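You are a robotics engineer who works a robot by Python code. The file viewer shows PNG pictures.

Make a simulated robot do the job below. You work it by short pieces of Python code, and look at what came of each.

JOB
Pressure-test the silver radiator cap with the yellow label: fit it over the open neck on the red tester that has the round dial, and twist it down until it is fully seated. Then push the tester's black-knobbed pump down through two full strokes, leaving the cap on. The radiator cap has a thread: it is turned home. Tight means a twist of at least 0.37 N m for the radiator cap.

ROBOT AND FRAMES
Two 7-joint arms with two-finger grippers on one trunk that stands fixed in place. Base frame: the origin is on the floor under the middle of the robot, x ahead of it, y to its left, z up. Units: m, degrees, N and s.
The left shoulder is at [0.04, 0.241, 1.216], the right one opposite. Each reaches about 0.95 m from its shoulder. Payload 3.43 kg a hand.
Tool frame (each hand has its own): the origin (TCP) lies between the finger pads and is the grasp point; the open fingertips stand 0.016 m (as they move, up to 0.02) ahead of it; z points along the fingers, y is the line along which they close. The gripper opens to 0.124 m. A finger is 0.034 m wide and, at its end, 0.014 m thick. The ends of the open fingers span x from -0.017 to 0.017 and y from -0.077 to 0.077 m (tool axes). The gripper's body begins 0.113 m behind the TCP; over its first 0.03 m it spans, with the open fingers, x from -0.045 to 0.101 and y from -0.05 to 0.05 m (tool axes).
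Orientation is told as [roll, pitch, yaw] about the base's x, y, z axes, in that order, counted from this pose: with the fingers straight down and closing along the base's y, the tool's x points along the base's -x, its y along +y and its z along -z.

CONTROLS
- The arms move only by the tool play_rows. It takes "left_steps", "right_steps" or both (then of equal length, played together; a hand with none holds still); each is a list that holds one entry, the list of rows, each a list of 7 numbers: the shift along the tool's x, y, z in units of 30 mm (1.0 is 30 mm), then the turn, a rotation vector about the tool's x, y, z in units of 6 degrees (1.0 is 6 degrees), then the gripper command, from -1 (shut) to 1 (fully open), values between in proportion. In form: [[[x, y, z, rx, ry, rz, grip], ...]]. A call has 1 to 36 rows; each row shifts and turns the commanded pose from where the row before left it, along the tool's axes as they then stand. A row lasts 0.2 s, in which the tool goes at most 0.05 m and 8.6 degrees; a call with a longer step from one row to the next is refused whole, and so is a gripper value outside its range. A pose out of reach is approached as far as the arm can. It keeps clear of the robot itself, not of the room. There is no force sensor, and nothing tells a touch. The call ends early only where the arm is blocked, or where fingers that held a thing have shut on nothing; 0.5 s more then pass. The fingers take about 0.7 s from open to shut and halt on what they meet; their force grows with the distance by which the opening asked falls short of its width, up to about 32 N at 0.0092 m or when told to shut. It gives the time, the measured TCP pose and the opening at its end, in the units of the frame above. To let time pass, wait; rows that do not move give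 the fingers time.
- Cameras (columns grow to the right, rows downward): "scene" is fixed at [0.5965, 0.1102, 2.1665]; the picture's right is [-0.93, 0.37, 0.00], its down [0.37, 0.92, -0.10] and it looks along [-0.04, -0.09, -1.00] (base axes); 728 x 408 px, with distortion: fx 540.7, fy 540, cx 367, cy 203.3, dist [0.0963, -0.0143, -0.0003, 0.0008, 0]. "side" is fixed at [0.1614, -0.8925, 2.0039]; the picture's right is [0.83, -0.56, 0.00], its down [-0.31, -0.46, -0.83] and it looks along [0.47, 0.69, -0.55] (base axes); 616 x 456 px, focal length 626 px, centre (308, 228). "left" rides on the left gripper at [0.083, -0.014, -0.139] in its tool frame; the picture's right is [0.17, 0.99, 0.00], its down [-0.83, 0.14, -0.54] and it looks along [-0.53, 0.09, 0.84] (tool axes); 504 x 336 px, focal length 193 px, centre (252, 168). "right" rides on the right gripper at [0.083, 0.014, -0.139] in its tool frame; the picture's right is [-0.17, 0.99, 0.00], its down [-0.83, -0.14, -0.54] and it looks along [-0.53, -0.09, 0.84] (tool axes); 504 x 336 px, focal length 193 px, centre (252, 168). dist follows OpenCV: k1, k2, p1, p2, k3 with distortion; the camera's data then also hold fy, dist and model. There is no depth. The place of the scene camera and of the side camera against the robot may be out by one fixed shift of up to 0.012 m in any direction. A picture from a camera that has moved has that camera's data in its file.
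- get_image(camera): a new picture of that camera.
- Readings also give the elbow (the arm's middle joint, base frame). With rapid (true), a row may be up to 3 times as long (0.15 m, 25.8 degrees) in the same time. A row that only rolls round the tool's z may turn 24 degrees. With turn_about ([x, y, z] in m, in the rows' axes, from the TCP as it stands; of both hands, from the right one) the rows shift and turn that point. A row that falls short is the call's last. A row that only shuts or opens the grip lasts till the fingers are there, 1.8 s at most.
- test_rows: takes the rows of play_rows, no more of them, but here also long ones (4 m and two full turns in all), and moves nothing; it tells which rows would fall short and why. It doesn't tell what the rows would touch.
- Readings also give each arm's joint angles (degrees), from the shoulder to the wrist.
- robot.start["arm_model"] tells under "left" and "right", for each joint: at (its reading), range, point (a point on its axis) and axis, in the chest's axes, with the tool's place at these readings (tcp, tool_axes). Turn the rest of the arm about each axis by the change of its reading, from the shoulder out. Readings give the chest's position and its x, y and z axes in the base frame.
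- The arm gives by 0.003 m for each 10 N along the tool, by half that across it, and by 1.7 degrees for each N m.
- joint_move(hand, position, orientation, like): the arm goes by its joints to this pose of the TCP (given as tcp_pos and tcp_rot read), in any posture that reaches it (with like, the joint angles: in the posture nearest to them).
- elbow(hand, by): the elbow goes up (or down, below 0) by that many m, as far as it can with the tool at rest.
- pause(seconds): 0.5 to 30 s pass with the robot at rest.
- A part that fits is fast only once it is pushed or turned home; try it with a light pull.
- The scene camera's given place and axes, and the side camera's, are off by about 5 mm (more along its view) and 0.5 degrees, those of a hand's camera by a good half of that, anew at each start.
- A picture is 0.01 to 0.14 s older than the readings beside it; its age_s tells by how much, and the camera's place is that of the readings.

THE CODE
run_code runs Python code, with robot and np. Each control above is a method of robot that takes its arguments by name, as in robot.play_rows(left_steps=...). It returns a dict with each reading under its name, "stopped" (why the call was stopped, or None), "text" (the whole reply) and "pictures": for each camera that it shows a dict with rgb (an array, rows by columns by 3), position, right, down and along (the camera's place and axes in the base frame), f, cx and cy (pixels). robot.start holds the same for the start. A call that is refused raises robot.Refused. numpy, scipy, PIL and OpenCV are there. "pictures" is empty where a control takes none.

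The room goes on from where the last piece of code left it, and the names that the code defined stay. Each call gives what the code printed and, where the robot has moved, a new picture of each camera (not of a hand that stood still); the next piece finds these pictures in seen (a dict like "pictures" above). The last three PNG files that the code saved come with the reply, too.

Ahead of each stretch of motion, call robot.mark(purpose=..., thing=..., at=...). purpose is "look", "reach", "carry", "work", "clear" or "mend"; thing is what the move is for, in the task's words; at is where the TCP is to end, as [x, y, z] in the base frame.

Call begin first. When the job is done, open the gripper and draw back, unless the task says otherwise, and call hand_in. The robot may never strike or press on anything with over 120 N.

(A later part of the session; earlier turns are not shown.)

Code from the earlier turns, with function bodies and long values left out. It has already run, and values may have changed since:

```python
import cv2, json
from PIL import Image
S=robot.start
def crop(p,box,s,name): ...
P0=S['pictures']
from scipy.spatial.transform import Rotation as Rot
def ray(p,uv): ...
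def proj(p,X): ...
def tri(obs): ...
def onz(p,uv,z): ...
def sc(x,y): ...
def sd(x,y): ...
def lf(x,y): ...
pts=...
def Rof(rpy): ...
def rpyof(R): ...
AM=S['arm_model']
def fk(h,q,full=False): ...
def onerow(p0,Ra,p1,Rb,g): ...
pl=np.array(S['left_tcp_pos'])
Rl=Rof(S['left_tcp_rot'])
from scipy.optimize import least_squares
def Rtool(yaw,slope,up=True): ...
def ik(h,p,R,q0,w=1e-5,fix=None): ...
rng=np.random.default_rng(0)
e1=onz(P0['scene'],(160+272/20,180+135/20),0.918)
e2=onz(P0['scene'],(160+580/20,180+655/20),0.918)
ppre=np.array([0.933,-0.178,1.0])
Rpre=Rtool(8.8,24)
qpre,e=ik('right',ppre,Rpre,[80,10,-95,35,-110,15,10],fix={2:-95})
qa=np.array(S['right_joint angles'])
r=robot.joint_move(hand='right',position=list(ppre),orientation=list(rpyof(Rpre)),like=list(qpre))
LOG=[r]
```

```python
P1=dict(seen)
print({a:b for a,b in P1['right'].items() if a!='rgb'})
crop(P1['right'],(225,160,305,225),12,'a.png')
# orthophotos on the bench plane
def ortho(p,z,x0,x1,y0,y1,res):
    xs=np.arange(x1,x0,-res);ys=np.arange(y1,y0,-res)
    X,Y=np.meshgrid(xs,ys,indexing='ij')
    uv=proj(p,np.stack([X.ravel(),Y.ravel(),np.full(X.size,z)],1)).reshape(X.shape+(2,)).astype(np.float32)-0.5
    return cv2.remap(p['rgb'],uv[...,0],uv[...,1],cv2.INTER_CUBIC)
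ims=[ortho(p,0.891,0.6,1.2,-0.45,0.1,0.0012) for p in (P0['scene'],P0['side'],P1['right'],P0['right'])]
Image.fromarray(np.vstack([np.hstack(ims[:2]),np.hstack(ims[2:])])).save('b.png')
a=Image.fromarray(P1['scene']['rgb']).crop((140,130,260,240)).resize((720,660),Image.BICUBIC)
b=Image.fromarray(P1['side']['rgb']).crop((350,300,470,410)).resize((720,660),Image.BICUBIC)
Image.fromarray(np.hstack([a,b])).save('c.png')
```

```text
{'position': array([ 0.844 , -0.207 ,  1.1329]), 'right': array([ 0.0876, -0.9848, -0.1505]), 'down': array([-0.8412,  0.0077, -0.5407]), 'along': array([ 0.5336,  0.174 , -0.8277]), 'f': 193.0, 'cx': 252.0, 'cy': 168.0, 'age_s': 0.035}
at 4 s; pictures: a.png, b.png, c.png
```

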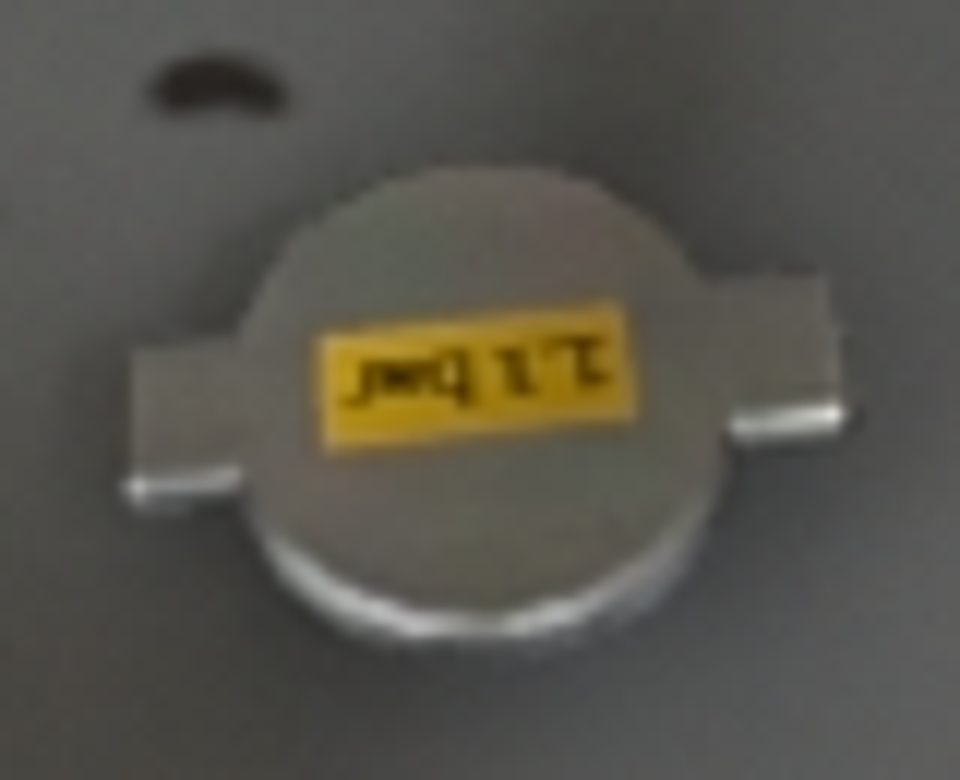

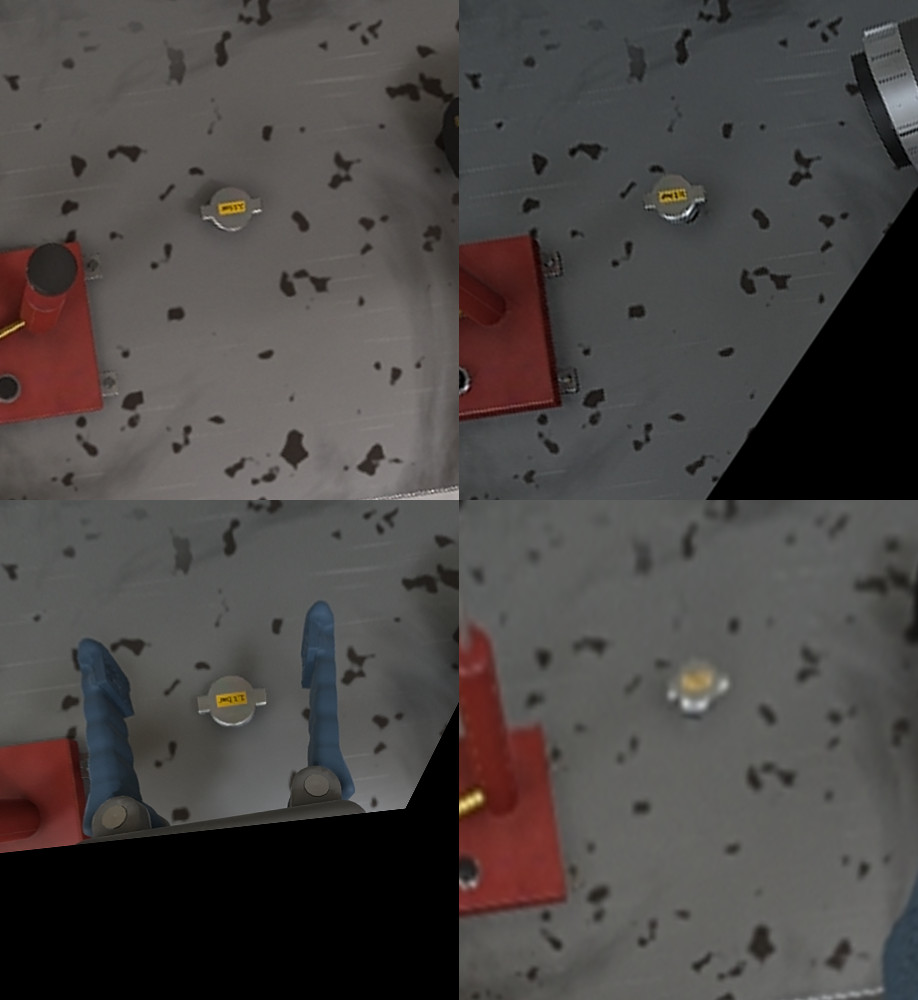

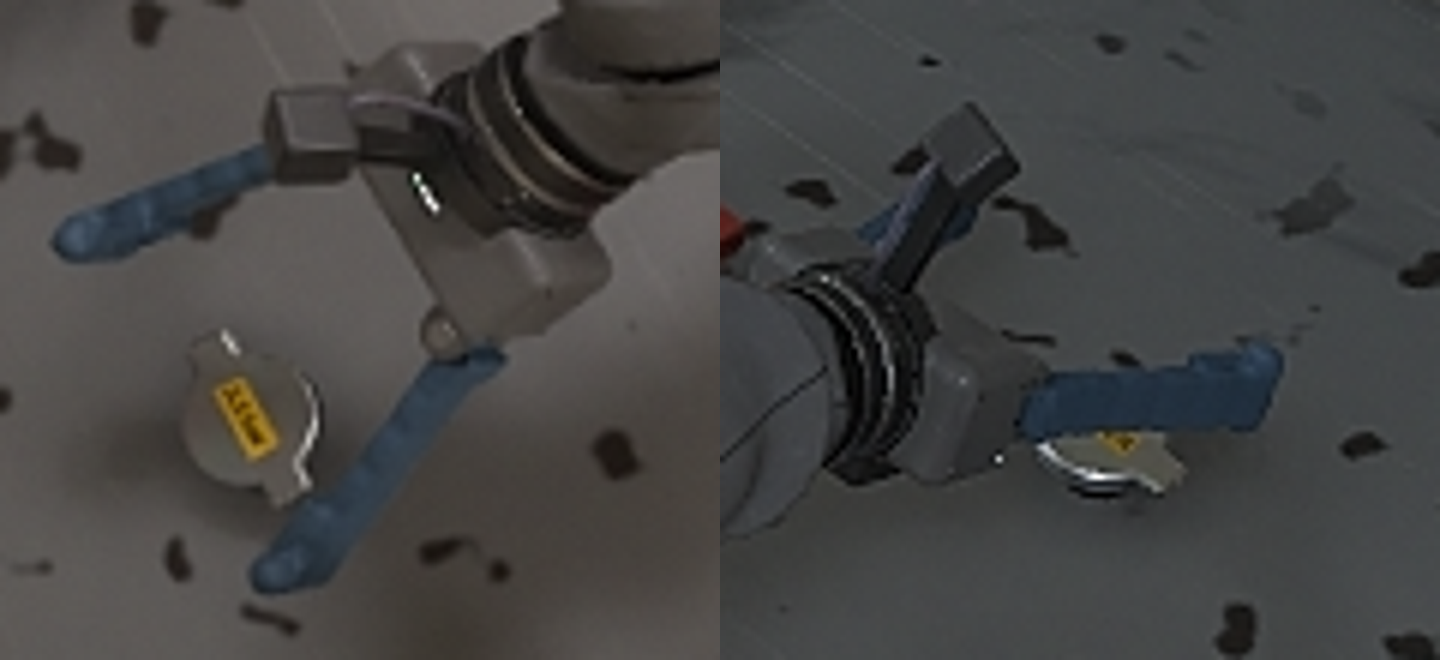

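```python
from scipy import ndimage as ndi
CAMS=['scene','side','right','left']
CAL={c:np.zeros(6) for c in CAMS}
def cal(name,p,d=None):
    d=CAL[name] if d is None else d
    M=np.stack([p['right'],p['down'],p['along']],1);U,_,Vt=np.linalg.svd(M);M=U@Vt
    q=dict(p);q['position']=np.array(p['position'])+(M@d[:3] if name in('left','right') else d[:3])
    M=M@Rot.from_rotvec(d[3:]).as_matrix();q['right'],q['down'],q['along']=M.T
    return q
def gray(a):return cv2.cvtColor(a,cv2.COLOR_RGB2GRAY).astype(np.float32)
res=0.001;X0,X1,Y0,Y1=0.55,1.25,-0.62,0.42
ref=gray(ortho(P0['scene'],0.891,X0,X1,Y0,Y1,res))
bg=cv2.medianBlur(ref.astype(np.uint8),61).astype(np.float32)
lab,n=ndi.label(ref<0.68*bg);spots=[]
refc=ortho(P0['scene'],0.891,X0,X1,Y0,Y1,res).astype(int)
for i,s in enumerate(ndi.find_objects(lab)):
    m=lab[s]==i+1
    if 40<m.sum()<900:
        c=np.array(ndi.center_of_mass(m))+[s[0].start,s[1].start];c=c.round().astype(int)
        if min(c)<25 or c[0]>ref.shape[0]-26 or c[1]>ref.shape[1]-26: continue
        pc=refc[c[0]-24:c[0]+25,c[1]-24:c[1]+25]
        if (pc[...,0]-pc[...,2]).max()>28 or pc.max()>150 or pc.min()<3: continue
        spots.append((np.array([X1-c[0]*res,Y1-c[1]*res,0.891]),ref[c[0]-20:c[0]+21,c[1]-20:c[1]+21]))
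print(len(spots))
ZT=0.891;SP=np.array([s[0] for s in spots])
def match(name,p,thr=0.85,sr=22):
    pc=cal(name,p);out=[]
    for i,(X_,T) in enumerate(spots):
        X=SP[i]
        if (X-pc['position'])@pc['along']<0.05: continue
        uv=proj(pc,X)[0];H,W=p['rgb'].shape[:2]
        if not(8<uv[0]<W-8 and 8<uv[1]<H-8):continue
        w=(20+sr)*res
        o=gray(ortho(pc,ZT,X[0]-w-res/2,X[0]+w,X[1]-w-res/2,X[1]+w,res))
        px=np.linalg.norm(X-pc['position'])/p['f']/res
        TT=cv2.GaussianBlur(T,(0,0),0.5*px) if px>3 else T
        m=cv2.matchTemplate(o,TT,cv2.TM_CCOEFF_NORMED);a,b=np.unravel_index(m.argmax(),m.shape)
        if m[a,b]<thr or min(a,b)==0 or max(a,b)==2*sr:continue
        da=.5*(m[a-1,b]-m[a+1,b])/(m[a-1,b]-2*m[a,b]+m[a+1,b]);db=.5*(m[a,b-1]-m[a,b+1])/(m[a,b-1]-2*m[a,b]+m[a,b+1])
        out.append((i,proj(pc,np.array([X[0]-(a+da-sr)*res,X[1]-(b+db-sr)*res,ZT]))[0]))
    return (name,p,np.array([o[0] for o in out]),np.array([o[1] for o in out]))
VIEWS=[match(n,p) for n,p in [('scene',P0['scene']),('side',P0['side']),('right',P0['right']),('left',P0['left']),('right',P1['right'])]]
print([len(v[2]) for v in VIEWS])
def nm(p):
    return 'scene' if 'dist' in p else 'side' if p['f']>600 else 'left'
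FREE={k:[(nm(p),p,uv) for p,uv in pts[k]] for k in ['neck','knob','button','c1','c2','c3','c4','dial','thermo']}
def rt(x,y):return('right',P0['right'],np.array([230+x/7,150+y/7]))
FREE['cap']=[('scene',P0['scene'],np.array([160+422/20,180+395/20])),('side',P0['side'],np.array([390+476/20,350+422/20])),('left',)+lf(132,505),rt(148,527),('right',P1['right'],np.array([225+478/12,160+375/12]))]
FREE['button'].append(rt(558,227));FREE['knob'].append(rt(604,715));FREE['c1'].append(rt(355,207));FREE['c4'].append(rt(416,448))
def pose(r,h):return np.array(r[h+'_tcp_pos']),Rof(r[h+'_tcp_rot'])
p,R=pose(LOG[0],'right')
KNOWN=[]
for s,uvs in [(1,{'scene':(140+80/6,130+237/6),'side':(350+540/6,300+361/6),'right':(335,137)}),(-1,{'scene':(140+277/6,130+570/6),'right':(168.5,162)})]:
    for c,uv in uvs.items():
        X=p+R@[0.011,s*0.0695,0.0085];KNOWN.append((c,P1[c],X,np.array(uv),1.2));print(c,proj(P1[c],X)[0]-uv)
def BA():
    global ZT,SP,FP
    keys=list(FREE)
    x0=np.concatenate([np.concatenate([CAL[c] for c in CAMS]),np.zeros(3),[ZT],SP[:,:2].ravel(),np.concatenate([tri([(cal(n,p),uv) for n,p,uv in FREE[k]])[0] for k in keys]),np.zeros(6*len(VIEWS))])
    N=len(SP);nf=3*len(keys)
    def f(x):
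        D={c:x[6*i:6*i+6] for i,c in enumerate(CAMS)};sh=x[24:27];Xs=np.c_[x[28:28+2*N].reshape(-1,2),np.full(N,x[27])];F=x[28+2*N:28+2*N+nf].reshape(-1,3);V=x[28+2*N+nf:].reshape(-1,6)
        e=[sh/0.006,(Xs-SP)[:,:2].ravel()/0.5,(V/([0.0003]*3+[0.001]*3)).ravel()]
        for c in CAMS:
            e+= [(D[c][:3]-sh)/[0.003,0.003,0.005],D[c][3:]/0.006] if c in('scene','side') else [D[c][:3]/0.002,D[c][3:]/0.004]
        C={}
        for j,(n,p,i,uv) in enumerate(VIEWS):
            C[id(p)]=cal(n,p,D[n]+(V[j] if n in('left','right') else 0))
            if len(i):e.append((proj(C[id(p)],Xs[i])-uv).ravel()/0.3)
        def g(n,p):
            if id(p) not in C:C[id(p)]=cal(n,p,D[n])
            return C[id(p)]
        for k,X in zip(keys,F):
            for n,p,uv in FREE[k]:e.append((proj(g(n,p),X)[0]-uv)/0.4)
        for n,p,X,uv,s in KNOWN:e.append((proj(g(n,p),X)[0]-uv)/s)
        return np.concatenate(e)
    r=least_squares(f,x0,loss='soft_l1',f_scale=1.5,x_scale=1e-3,max_nfev=25);x=r.x
    for i,c in enumerate(CAMS):CAL[c]=x[6*i:6*i+6];print(c,CAL[c][:3]*1000,np.degrees(CAL[c][3:]))
    ZT=x[27];SP=np.c_[x[28:28+2*N].reshape(-1,2),np.full(N,ZT)];FP=dict(zip(keys,x[28+2*N:28+2*N+nf].reshape(-1,3)))
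    sd_=np.sqrt(np.diag(np.linalg.inv(r.jac.T@r.jac)))
    print('ZT',ZT,sd_[27],'med',np.median(abs(r.fun)))
    for j,k in enumerate(keys):print(k,FP[k],sd_[28+2*N+3*j:31+2*N+3*j],[tuple((proj(cal(n,p),FP[k])[0]-uv).round(1).tolist()) for n,p,uv in FREE[k]])
BA()
```

```text
75
[75, 47, 60, 52, 32]
scene [-4.025  -3.7087]
side [2.8492 0.4822]
right [-1.9966 -0.7419]
scene [-4.6155 -3.6414]
right [ 3.1891 -1.4536]
scene [ 6.5617 -6.4621 -1.6177] [0.1801 0.014  0.242 ]
side [ 4.1671 -6.717   1.7312] [ 0.0973 -0.0244  0.3056]
right [ 0.384  -1.0116  4.7938] [-0.2264 -0.0794  0.0051]
left [-1.1093  0.6151 -2.4008] [-0.1837 -0.194  -0.4389]
ZT 0.8990396035026118 0.0011799910983817496 med 0.08888200392542937
neck [0.7556 0.1657 0.9722] [0.0012 0.0009 0.002 ] [(0.1, -0.0), (-0.1, 0.2), (-0.1, 0.9)]
knob [0.8222 0.0431 1.1667] [0.0012 0.0008 0.0019] [(0.1, 0.1), (-0.0, 0.5), (-0.1, 0.9)]
button [0.7363 0.0825 0.9239] [0.0012 0.0009 0.0024] [(0.3, 0.0), (-0.0, 0.7), (-0.2, 0.6), (0.2, 0.8)]
c1 [ 0.7135 -0.0308  0.9108] [0.0011 0.0009 0.0019] [(-0.1, 0.1), (-0.2, 0.1), (-0.2, 0.3)]
c2 [0.6781 0.2248 0.9118] [0.0012 0.0011 0.0021] [(0.1, 0.0), (-0.1, 0.2), (-0.2, 0.7)]
c3 [0.873  0.2522 0.9116] [0.0014 0.0011 0.0021] [(-0.1, 0.1), (-0.0, -0.0), (-0.1, -0.1)]
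c4 [ 0.9104 -0.0026  0.9115] [0.0013 0.0009 0.0019] [(-0.2, -0.0), (-0.2, 0.0), (-0.1, 0.1)]
dial [0.8299 0.1557 1.0691] [0.0012 0.0009 0.0018] [(0.0, -0.0), (0.1, -0.1), (0.0, -0.1)]
thermo [0.594  0.2329 0.9345] [0.0012 0.0011 0.0021] [(-0.0, 0.1), (-0.5, 0.2), (-0.3, 0.7)]
cap [ 0.9454 -0.1817  0.9256] [0.0012 0.0006 0.0017] [(-0.1, -0.3), (0.0, -0.0), (0.3, 0.2), (0.0, 0.2), (0.1, -0.1)]
at 4 s; pictures: none, as the robot has not moved
```

```python
pc=cal('right',P1['right'])
E=[onz(pc,(225+x/12,160+y/12),0.9255) for x,y in [(132,345),(130,486),(828,272),(842,408)]]
print(np.array(E),np.mean(E,0));d=(E[0]+E[1]-E[2]-E[3])/2;print(np.linalg.norm(d),np.degrees(np.arctan2(d[1],d[0]))-90)
print('dia',np.linalg.norm(onz(pc,(225+480/12,160+164/12),0.9255)-onz(pc,(225+480/12,160+622/12),0.9255)))
print(fk('right',LOG[0]['right_joint angles'])[0],LOG[0]['right_tcp_pos'])
from scipy.spatial.transform import Slerp
CMD={'right':(ppre.copy(),Rpre.copy()),'left':(pl.copy(),Rl.copy())}
def gw(w):return float(np.clip(w/0.062-1,-1,1))
def mkrows(h,path):
    p,R=CMD[h];rows=[]
    for p1,R1,g in path:
        rows.append([float(v) for v in onerow(p,R,p1,R1,g)]);p,R=np.array(p1),R1
    return rows
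def line(a,b,n,g0,g1=None,ease=True):
    g1=g0 if g1 is None else g1;sl=Slerp([0,1],Rot.from_matrix([a[1],b[1]]));out=[]
    for i in range(1,n+1):
        t=i/n;s=(0.3*t+0.7*(3*t*t-2*t**3)) if ease else t;s=min(s,1)
        out.append((np.array(a[0])+(np.array(b[0])-a[0])*s,sl(s).as_matrix(),g0+(g1-g0)*min(1,1.5*t)))
    return out
def test(**paths):
    return robot.test_rows(**{h+'_steps':[mkrows(h,p)] for h,p in paths.items()})['text'].split('\n')[0]
def play(**paths):
    r=robot.play_rows(**{h+'_steps':[mkrows(h,p)] for h,p in paths.items()});LOG.append(r)
    for h,p in paths.items():
        CMD[h]=(np.array(p[-1][0]),p[-1][1]);pm,Rm=pose(r,h)
        print(h,'t',r['time_s'],'pos',pm,'err mm',((pm-CMD[h][0])*1000).round(1),'deg',Rot.from_matrix(Rm@CMD[h][1].T).as_rotvec(degrees=True).round(2),'w',r[h+'_width'],'q',r[h+'_joint angles'],'stopped',r['stopped'])
    if r['stopped'] or 'short' in r['text']:print(r['text'])
    return r
for x in [0.934,0.936,0.938,0.940]:
    print(x,test(right=line(CMD['right'],([x,-0.183,0.928],Rtool(8.8,23)),6,1,gw(0.095))))
```

```text
[[ 0.9482 -0.1465  0.9255]
 [ 0.933  -0.1483  0.9255]
 [ 0.957  -0.2152  0.9255]
 [ 0.9425 -0.2161  0.9255]] [ 0.9452 -0.1815  0.9255]
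0.06886386782623694 7.632000781784299
dia 0.04888936601831468
[ 0.9332 -0.1789  1.0001] [0.9329, -0.1782, 0.9997]
0.934 every row is in reach
0.936 every row is in reach
0.938 every row is in reach
0.94 every row is in reach
at 4 s; pictures: scene, side
```

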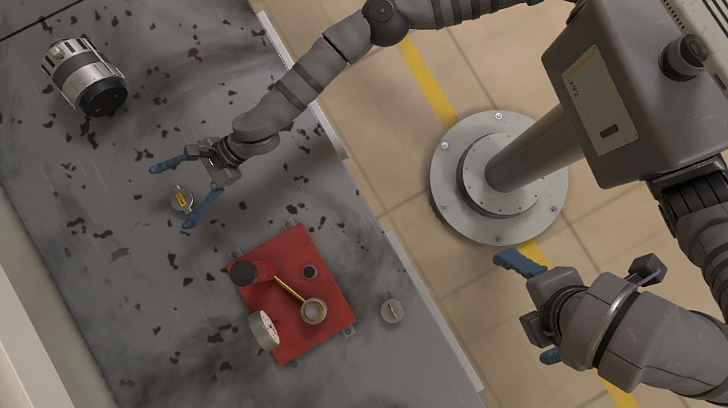

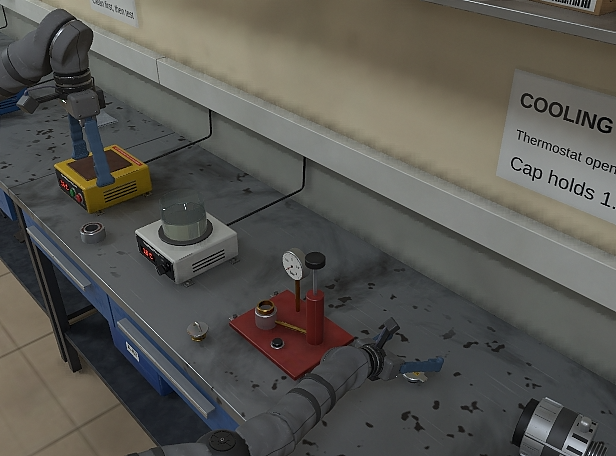

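```python
path=line(CMD['right'],([0.937,-0.1828,0.928],Rtool(7.8,22)),7,1,gw(0.094))
print(test(right=path))
r=play(right=path)
```

```text
every row is in reach
right t 6.5 pos [ 0.9358 -0.1831  0.9285] err mm [-1.2 -0.3  0.5] deg [ 0.02  0.1  -0.21] w 0.0944 q [73.8, 6.4, -90.5, 18.2, -129.8, 8.6, 34.0] stopped None
at 6 s; pictures: scene, right, side
```

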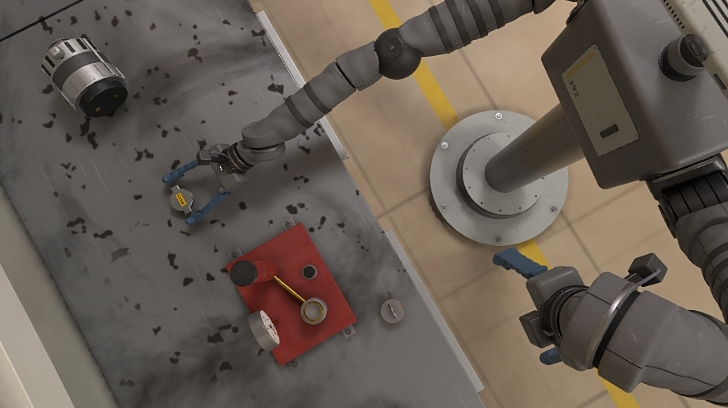

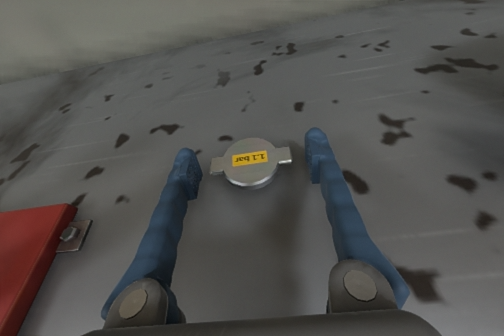

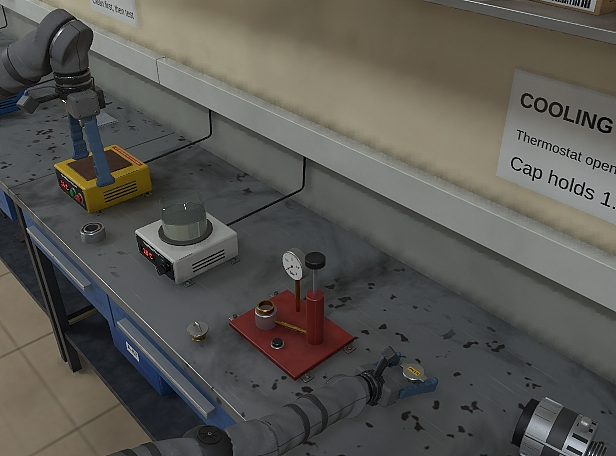

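```python
P2=dict(seen)
crop(P2['right'],(165,115,345,215),7,'a.png')
def multi(items,name,size=(700,600)):
    Image.fromarray(np.hstack([Image.fromarray(p['rgb']).crop(b).resize(size,Image.BICUBIC) for p,b in items])).save(name)
multi([(P2['scene'],(150,170,220,230)),(P2['side'],(380,345,450,405))],'b.png')
print(proj(cal('right',P2['right']),FP['cap']),(proj(cal('right',P2['right']),np.array(E))-[165,115])*7)
```

```text
[[251.558  158.0731]] [[335.1548 295.0067]
 [326.5476 394.    ]
 [882.3225 216.8331]
 [895.4098 311.0838]]
at 6 s; pictures: a.png, b.png
```

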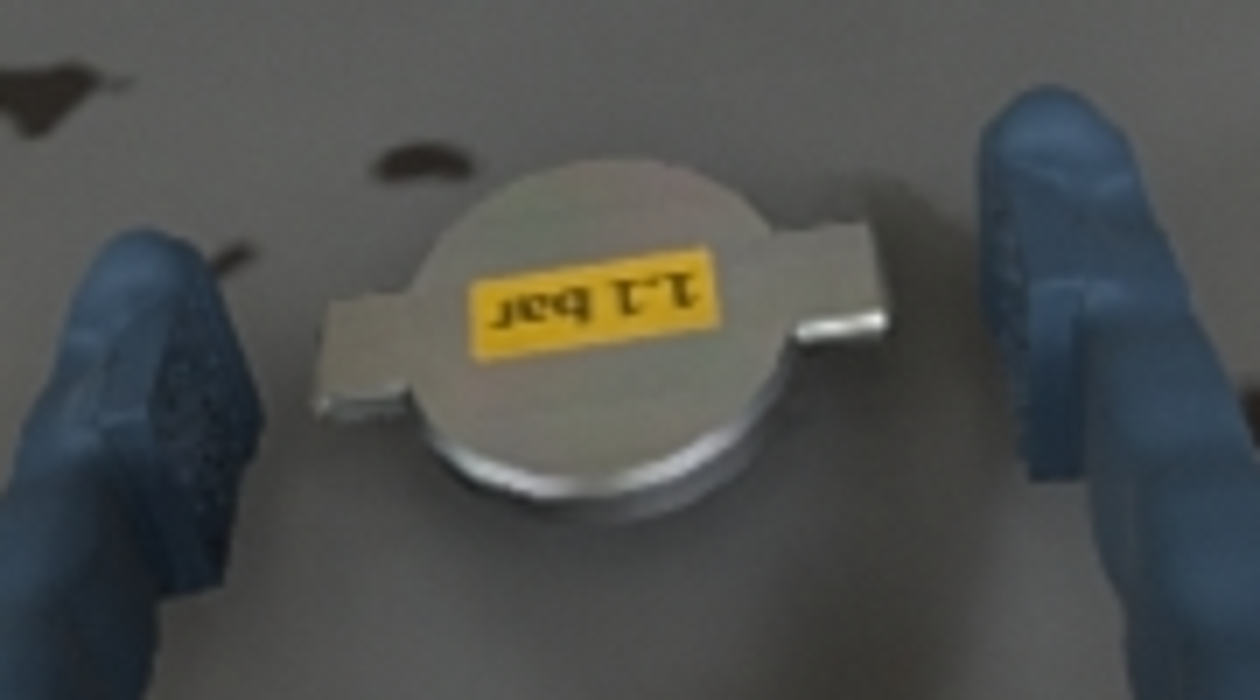

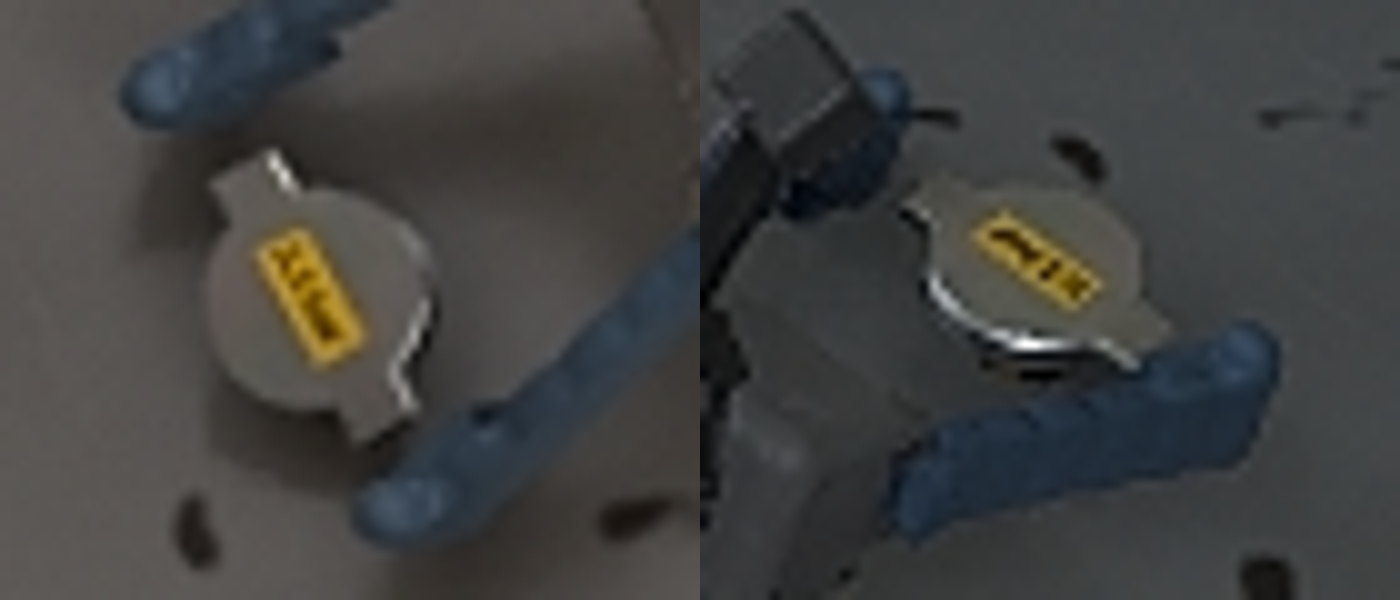

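```python
pg=np.array([0.937,-0.1817,0.928]);Rg=Rtool(7.8,22)
r=play(right=[(pg,Rg,gw(0.08)),(pg,Rg,gw(0.07)),(pg,Rg,gw(0.062)),(pg,Rg,-1)])
P3={c:robot.get_image(camera=c)['pictures'][c] for c in ['right','scene','side']}
crop(P3['right'],(165,115,345,215),7,'a.png')
multi([(P3['scene'],(150,170,220,230)),(P3['side'],(380,345,450,405))],'b.png')
```

```text
right t 7.8 pos [ 0.9381 -0.1821  0.9273] err mm [ 1.1 -0.4 -0.7] deg [-0.01  0.1  -0.3 ] w 0.0721 q [73.9, 6.0, -90.9, 17.5, -128.1, 8.4, 32.9] stopped None
at 8 s; pictures: scene, right, side, a.png, b.png
```

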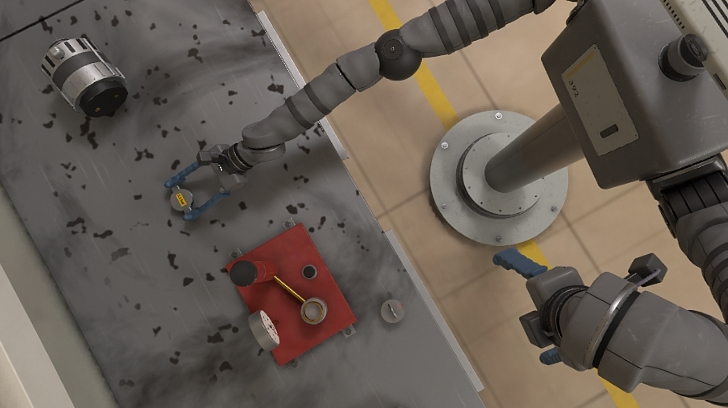

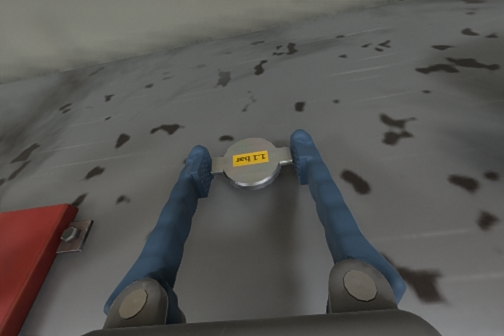

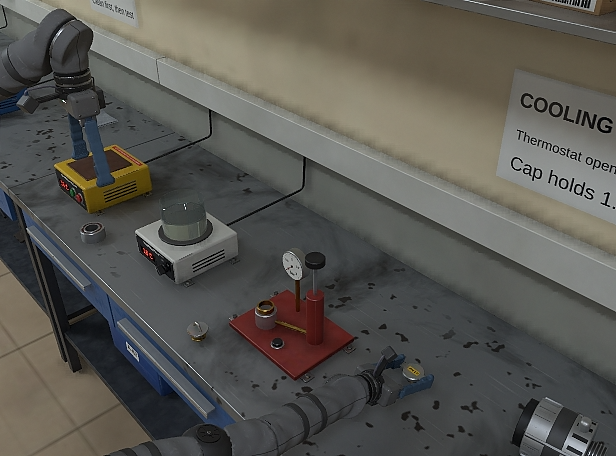

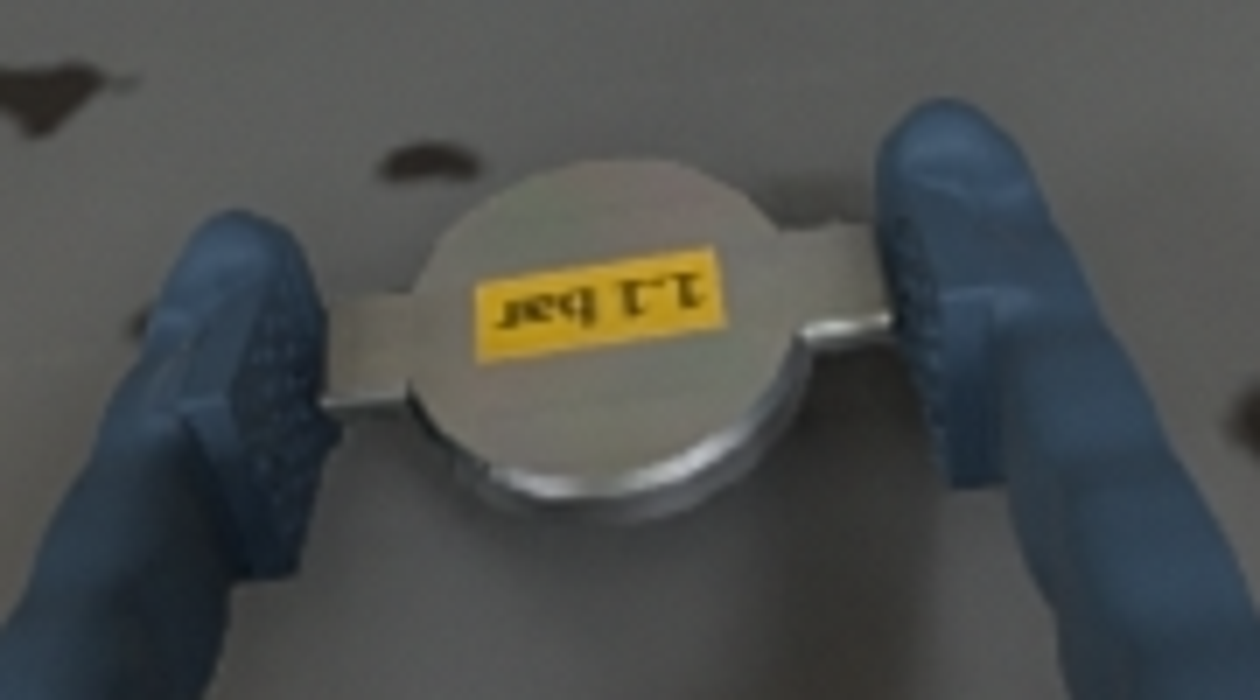

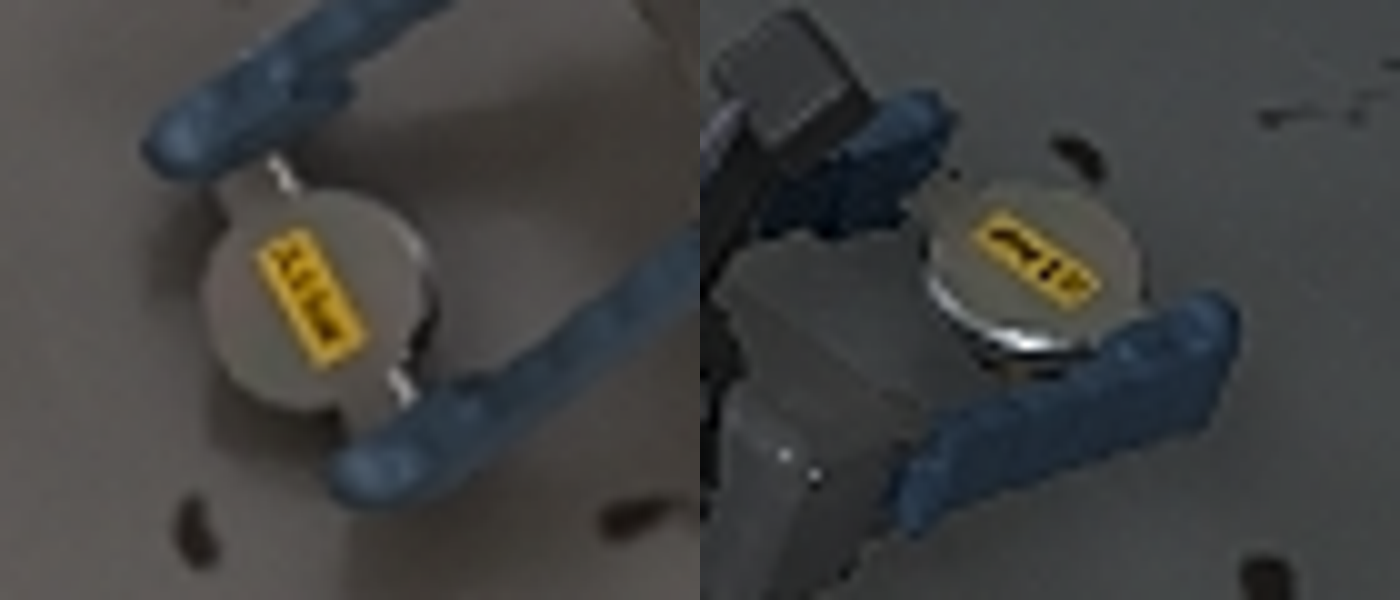

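```python
for r_ in LOG:
    p,R=fk('right',r_['right_joint angles']);pm,Rm=pose(r_,'right');print((pm-p)*1000,Rot.from_matrix(Rm@R.T).as_rotvec(degrees=True))
for P,r_ in zip((P1,P2,P3),LOG):
    pm,Rm=pose(r_,'right');print(P['right']['position'],Rm.T@(P['right']['position']-pm))
VIEWS+= [match('right',P2['right']),match('right',P3['right'])]
print([len(v[2]) for v in VIEWS])
FREE['cap']+=[('right',P2['right'],np.array([165+597/7,115+303/7])),('right',P3['right'],np.array([165+602/7,115+304/7]))]
BA()
```

```text
[-0.2852  0.7154 -0.3567] [-0.0238  0.0397 -0.0681]
[-0.3227  0.4877  1.1565] [ 0.0822  0.04   -0.1496]
[ 1.5111  0.9568 -0.5779] [-0.0389  0.0441 -0.1351]
[ 0.844  -0.207   1.1329] [ 0.0841  0.0149 -0.1385]
[ 0.8426 -0.2099  1.0575] [ 0.0834  0.0142 -0.1374]
[ 0.8432 -0.2084  1.0575] [ 0.0839  0.0137 -0.1393]
[75, 47, 60, 52, 32, 27, 27]
scene [ 6.7625 -5.4379 -0.748 ] [0.1966 0.0188 0.2561]
side [ 4.0292 -6.9468  2.6919] [ 0.0885 -0.0308  0.3186]
right [ 1.2514 -1.064   4.1124] [-0.2159 -0.1018  0.0473]
left [-0.2451  0.7602 -2.6928] [-0.1851 -0.2022 -0.4287]
ZT 0.8988199303216508 0.0011329781310410456 med 0.10698334256628095
neck [0.7557 0.1665 0.9721] [0.0012 0.0009 0.002 ] [(0.1, -0.0), (-0.1, 0.2), (-0.1, 0.9)]
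knob [0.8224 0.0438 1.1667] [0.0012 0.0008 0.0019] [(0.1, 0.1), (-0.0, 0.4), (-0.1, 0.8)]
button [0.7364 0.0832 0.9237] [0.0012 0.0008 0.0023] [(0.3, 0.0), (-0.0, 0.7), (-0.2, 0.6), (0.2, 0.8)]
c1 [ 0.7135 -0.0302  0.9106] [0.0011 0.0009 0.0019] [(-0.1, 0.1), (-0.2, 0.1), (-0.2, 0.3)]
c2 [0.6782 0.2256 0.9117] [0.0012 0.001  0.0021] [(0.1, 0.0), (-0.1, 0.2), (-0.2, 0.7)]
c3 [0.8732 0.2529 0.9114] [0.0014 0.0011 0.0021] [(-0.0, 0.0), (-0.0, -0.1), (-0.1, -0.1)]
c4 [ 0.9107 -0.002   0.9113] [0.0013 0.0009 0.0019] [(-0.2, -0.0), (-0.2, 0.0), (-0.1, 0.0)]
dial [0.8301 0.1564 1.0691] [0.0012 0.0009 0.0017] [(0.0, -0.1), (0.1, -0.1), (0.1, -0.0)]
thermo [0.594  0.2337 0.9343] [0.0012 0.0011 0.0021] [(-0.0, 0.1), (-0.4, 0.2), (-0.3, 0.7)]
cap [ 0.9456 -0.1814  0.9254] [0.0011 0.0005 0.0015] [(-0.1, -0.3), (0.0, -0.0), (0.3, 0.2), (0.0, 0.2), (-0.8, -0.2), (-0.0, -0.1), (0.9, 0.1)]
at 8 s; pictures: none, as the robot has not moved
```

```python
from scipy.interpolate import CubicSpline,PchipInterpolator
NECK=FP['neck'].copy()
CAPT=Rg.T@(np.array([0.9456,-0.1810,0.9255])-pg)   # cap top centre in the right tool frame
def rpose(c,yaw,slope=22):
    R=Rtool(yaw,slope);return np.array(c)-R@CAPT,R
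ph,Rh=rpose([NECK[0],NECK[1],1.036],62)
W=np.array([[*pg,7.8],[0.936,-0.180,0.962,9],[0.905,-0.16,1.015,24],[0.84,-0.12,1.04,39],[0.755,-0.06,1.045,53],[0.707,0.035,1.045,62],[0.722,0.108,1.042,63],[*ph,62]])
T=[0,3.5,7,10,13,16,19,22]
sp=PchipInterpolator(T,W)
carry=[(sp(t)[:3],Rtool(sp(t)[3],22),-1) for t in range(1,23)]
def sim(h,path,q,every=2):
    for i,(p,R,g) in enumerate(path):
        q,e=ik(h,p,R,q)
        if i%every==0 or i==len(path)-1:print(i,p.round(3),q.round(0),round(e,4))
    return q
q=sim('right',carry,LOG[-1]['right_joint angles'])
print('pump dist',min(np.linalg.norm(p[:2]-FP['knob'][:2]) for p,_,_ in carry))
tw=[(*rpose([NECK[0],NECK[1],z],62),-1) for z in (1.01,0.98)]+[(*rpose([NECK[0],NECK[1],0.98],y),-1) for y in range(56,0,-6)]
sim('right',tw,q,1)
print(test(right=carry+tw))
for up in (False,True):
  for sl in (65,):
    print('left',up,sl)
    for q0 in ([85,10,-90,30,-120,80,150],[85,10,-90,30,-120,80,0],[85,10,-90,30,100,-80,0]):
        pa=[(np.array([NECK[0],NECK[1],0.982]),Rtool(y,sl,up),0) for y in np.linspace(58,-70,17)]
        sim('left',pa,q0,4)
```

```text
0 [ 0.937 -0.182  0.936] [  74.    8.  -89.   21. -135.   10.   37.] 0.0
2 [ 0.936 -0.18   0.956] [  75.   11.  -88.   28. -141.   14.   40.] 0.0
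4 [ 0.928 -0.175  0.985] [  79.   17.  -92.   37. -131.   15.   33.] 0.0
6 [ 0.905 -0.16   1.015] [ 80.  23. -89.  47. -98.  16.  -5.] 0.0
8 [ 0.865 -0.136  1.035] [ 79.  29. -83.  57. -88.  22. -24.] 0.0
10 [ 0.812 -0.103  1.043] [ 77.  34. -79.  68. -83.  27. -34.] 0.0
12 [ 0.755 -0.06   1.045] [ 75.  36. -78.  78. -81.  29. -38.] 0.0
14 [0.715 0.004 1.045] [ 75.  33. -79.  82. -82.  30. -39.] 0.0
16 [0.709 0.062 1.044] [ 77.  27. -81.  79. -84.  29. -35.] 0.0
18 [0.722 0.108 1.042] [ 77.  20. -81.  72. -84.  29. -36.] 0.0
20 [0.74  0.144 1.04 ] [ 77.  12. -81.  63. -83.  30. -39.] 0.0
21 [0.751 0.159 1.038] [ 77.   9. -80.  58. -82.  30. -42.] 0.0
pump dist 0.11443700793566096
0 [0.751 0.159 1.013] [ 74.   8. -79.  56. -81.  30. -46.] 0.0
1 [0.751 0.159 0.982] [ 71.   7. -77.  53. -79.  29. -51.] 0.0
2 [0.751 0.16  0.982] [ 73.   9. -83.  60. -97.  21. -22.] 0.0
3 [0.75  0.16  0.982] [  68.    8.  -74.   65. -130.   27.    1.] 0.0
4 [0.749 0.161 0.982] [  63.    6.  -68.   68. -151.   34.   14.] 0.0
5 [0.749 0.162 0.982] [  68.    7.  -78.   69. -164.   36.   36.] 0.0037
6 [0.748 0.162 0.982] [  86.    4. -105.   68. -164.   36.   70.] 0.0205
7 [0.748 0.163 0.982] [ 107.  -15. -144.   68. -164.   36.  121.] 0.0177
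8 [0.747 0.164 0.982] [ 107.  -18. -147.   69. -164.   43.  124.] 0.0023
9 [0.747 0.165 0.982] [ 106.  -21. -147.   67. -157.   48.  119.] 0.0
10 [0.747 0.166 0.982] [ 105.  -23. -146.   63. -151.   54.  112.] 0.0
11 [0.747 0.167 0.982] [ 100.  -23. -139.   58. -151.   63.  102.] 0.0
every row is in reach
left False 65
0 [0.756 0.166 0.982] [  96.   -7.  -79.    2. -164.  132.  172.] 0.2016
4 [0.756 0.166 0.982] [  91.   -5.  -53.    2. -164.   98.  172.] 0.096
8 [0.756 0.166 0.982] [  89.   -5.  -53.    2. -153.   87.  155.] 0.0664
12 [0.756 0.166 0.982] [  89.    0.  -58.    2. -134.   91.  114.] 0.0514
16 [0.756 0.166 0.982] [  89.    3.  -61.    2. -126.  101.   76.] 0.0145
0 [0.756 0.166 0.982] [  97.    2. -116.   38. -120.   97. -116.] 0.0
4 [0.756 0.166 0.982] [ 100.   16. -113.   61. -120.   82. -129.] 0.0
8 [0.756 0.166 0.982] [  99.   25. -108.   67. -112.   70. -159.] 0.0
12 [0.756 0.166 0.982] [ 111.   26. -132.   80.  -90.   41. -172.] 0.0599
16 [0.756 0.166 0.982] [ 118.   24. -147.   92.  -96.   17. -172.] 0.1461
0 [0.756 0.166 0.982] [  94.    4. -107.   38.  113. -102.  125.] 0.0
4 [0.756 0.166 0.982] [  95.   17. -103.   61.  102.  -88.   99.] 0.0
8 [0.756 0.166 0.982] [ 92.  26. -96.  67. 100. -78.  61.] 0.0
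12 [0.756 0.166 0.982] [ 87.  28. -86.  61. 111. -78.  16.] 0.0
16 [0.756 0.166 0.982] [ 85.  20. -76.  38. 125. -94. -26.] 0.0
left True 65
0 [0.756 0.166 0.982] [  97.    3. -115.   38. -122.   98.   64.] 0.0
4 [0.756 0.166 0.982] [  99.   16. -111.   61. -122.   83.   50.] 0.0
8 [0.756 0.166 0.982] [  98.   25. -107.   67. -114.   71.   20.] 0.0
12 [0.756 0.166 0.982] [  94.   27. -101.   61.  -99.   70.  -25.] 0.0
16 [0.756 0.166 0.982] [ 91.  20. -97.  38. -88.  85. -81.] 0.0
0 [0.756 0.166 0.982] [  93.    4. -101.   38. -138.  104.   60.] 0.0
4 [0.756 0.166 0.982] [  93.   18.  -98.   61. -135.   92.   45.] 0.0
8 [0.756 0.166 0.982] [  91.   26.  -94.   67. -126.   79.   16.] 0.0
12 [0.756 0.166 0.982] [  89.   28.  -89.   61. -110.   76.  -27.] 0.0
16 [0.756 0.166 0.982] [ 88.  20. -88.  38. -98.  89. -81.] 0.0
0 [0.756 0.166 0.982] [  90.    4.  -94.   38.  103. -108.  -53.] 0.0
4 [0.756 0.166 0.982] [ 89.  18. -90.  61.  95. -96. -80.] 0.0
8 [0.756 0.166 0.982] [  86.   26.  -84.   67.   95.  -86. -118.] 0.0
12 [0.756 0.166 0.982] [  82.   27.  -75.   61.  105.  -84. -162.] 0.0
16 [0.756 0.166 0.982] [  62.    4.   -5.   62.   90. -147. -172.] 0.0618
at 8 s; pictures: scene, side
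```

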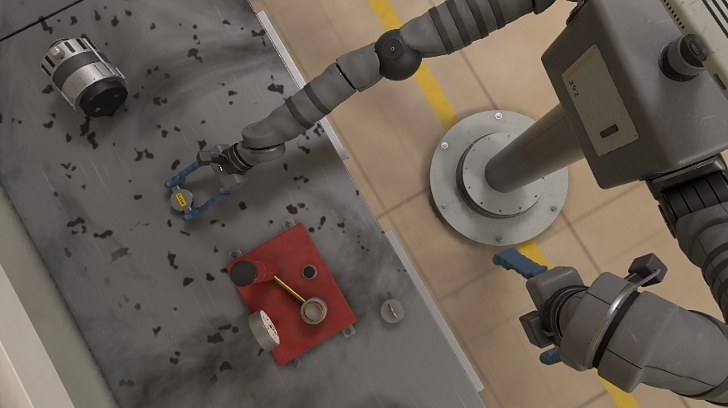

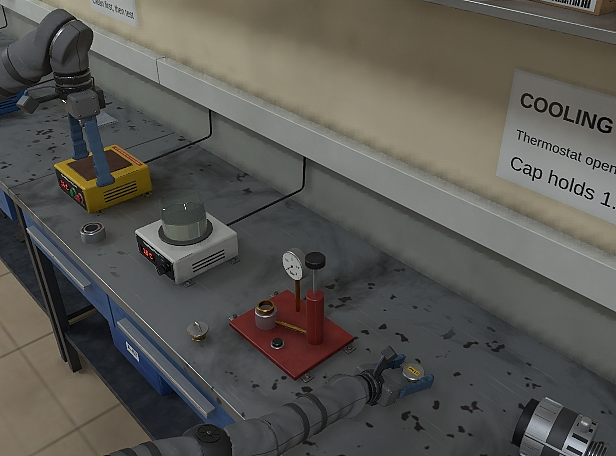

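```python
robot.mark(purpose="carry",thing="silver radiator cap to the open neck of the red tester",at=[0.751,0.159,0.985])
r=play(right=carry)
def snap(cs=('right','scene','side')):return {c:robot.get_image(camera=c)['pictures'][c] for c in cs}
P4=snap()
crop(P4['right'],(165,115,345,255),6,'a.png')
multi([(P4['scene'],(275,280,345,340)),(P4['side'],(230,270,300,330))],'b.png')
```

```text
right t 12.9 pos [0.7523 0.1594 1.0394] err mm [1.  0.3 0.9] deg [-0.02  0.18 -0.03] w 0.0721 q [78.7, 9.1, -83.2, 57.5, -75.9, 28.3, -43.4] stopped None
at 13 s; pictures: scene, right, side, a.png, b.png
```

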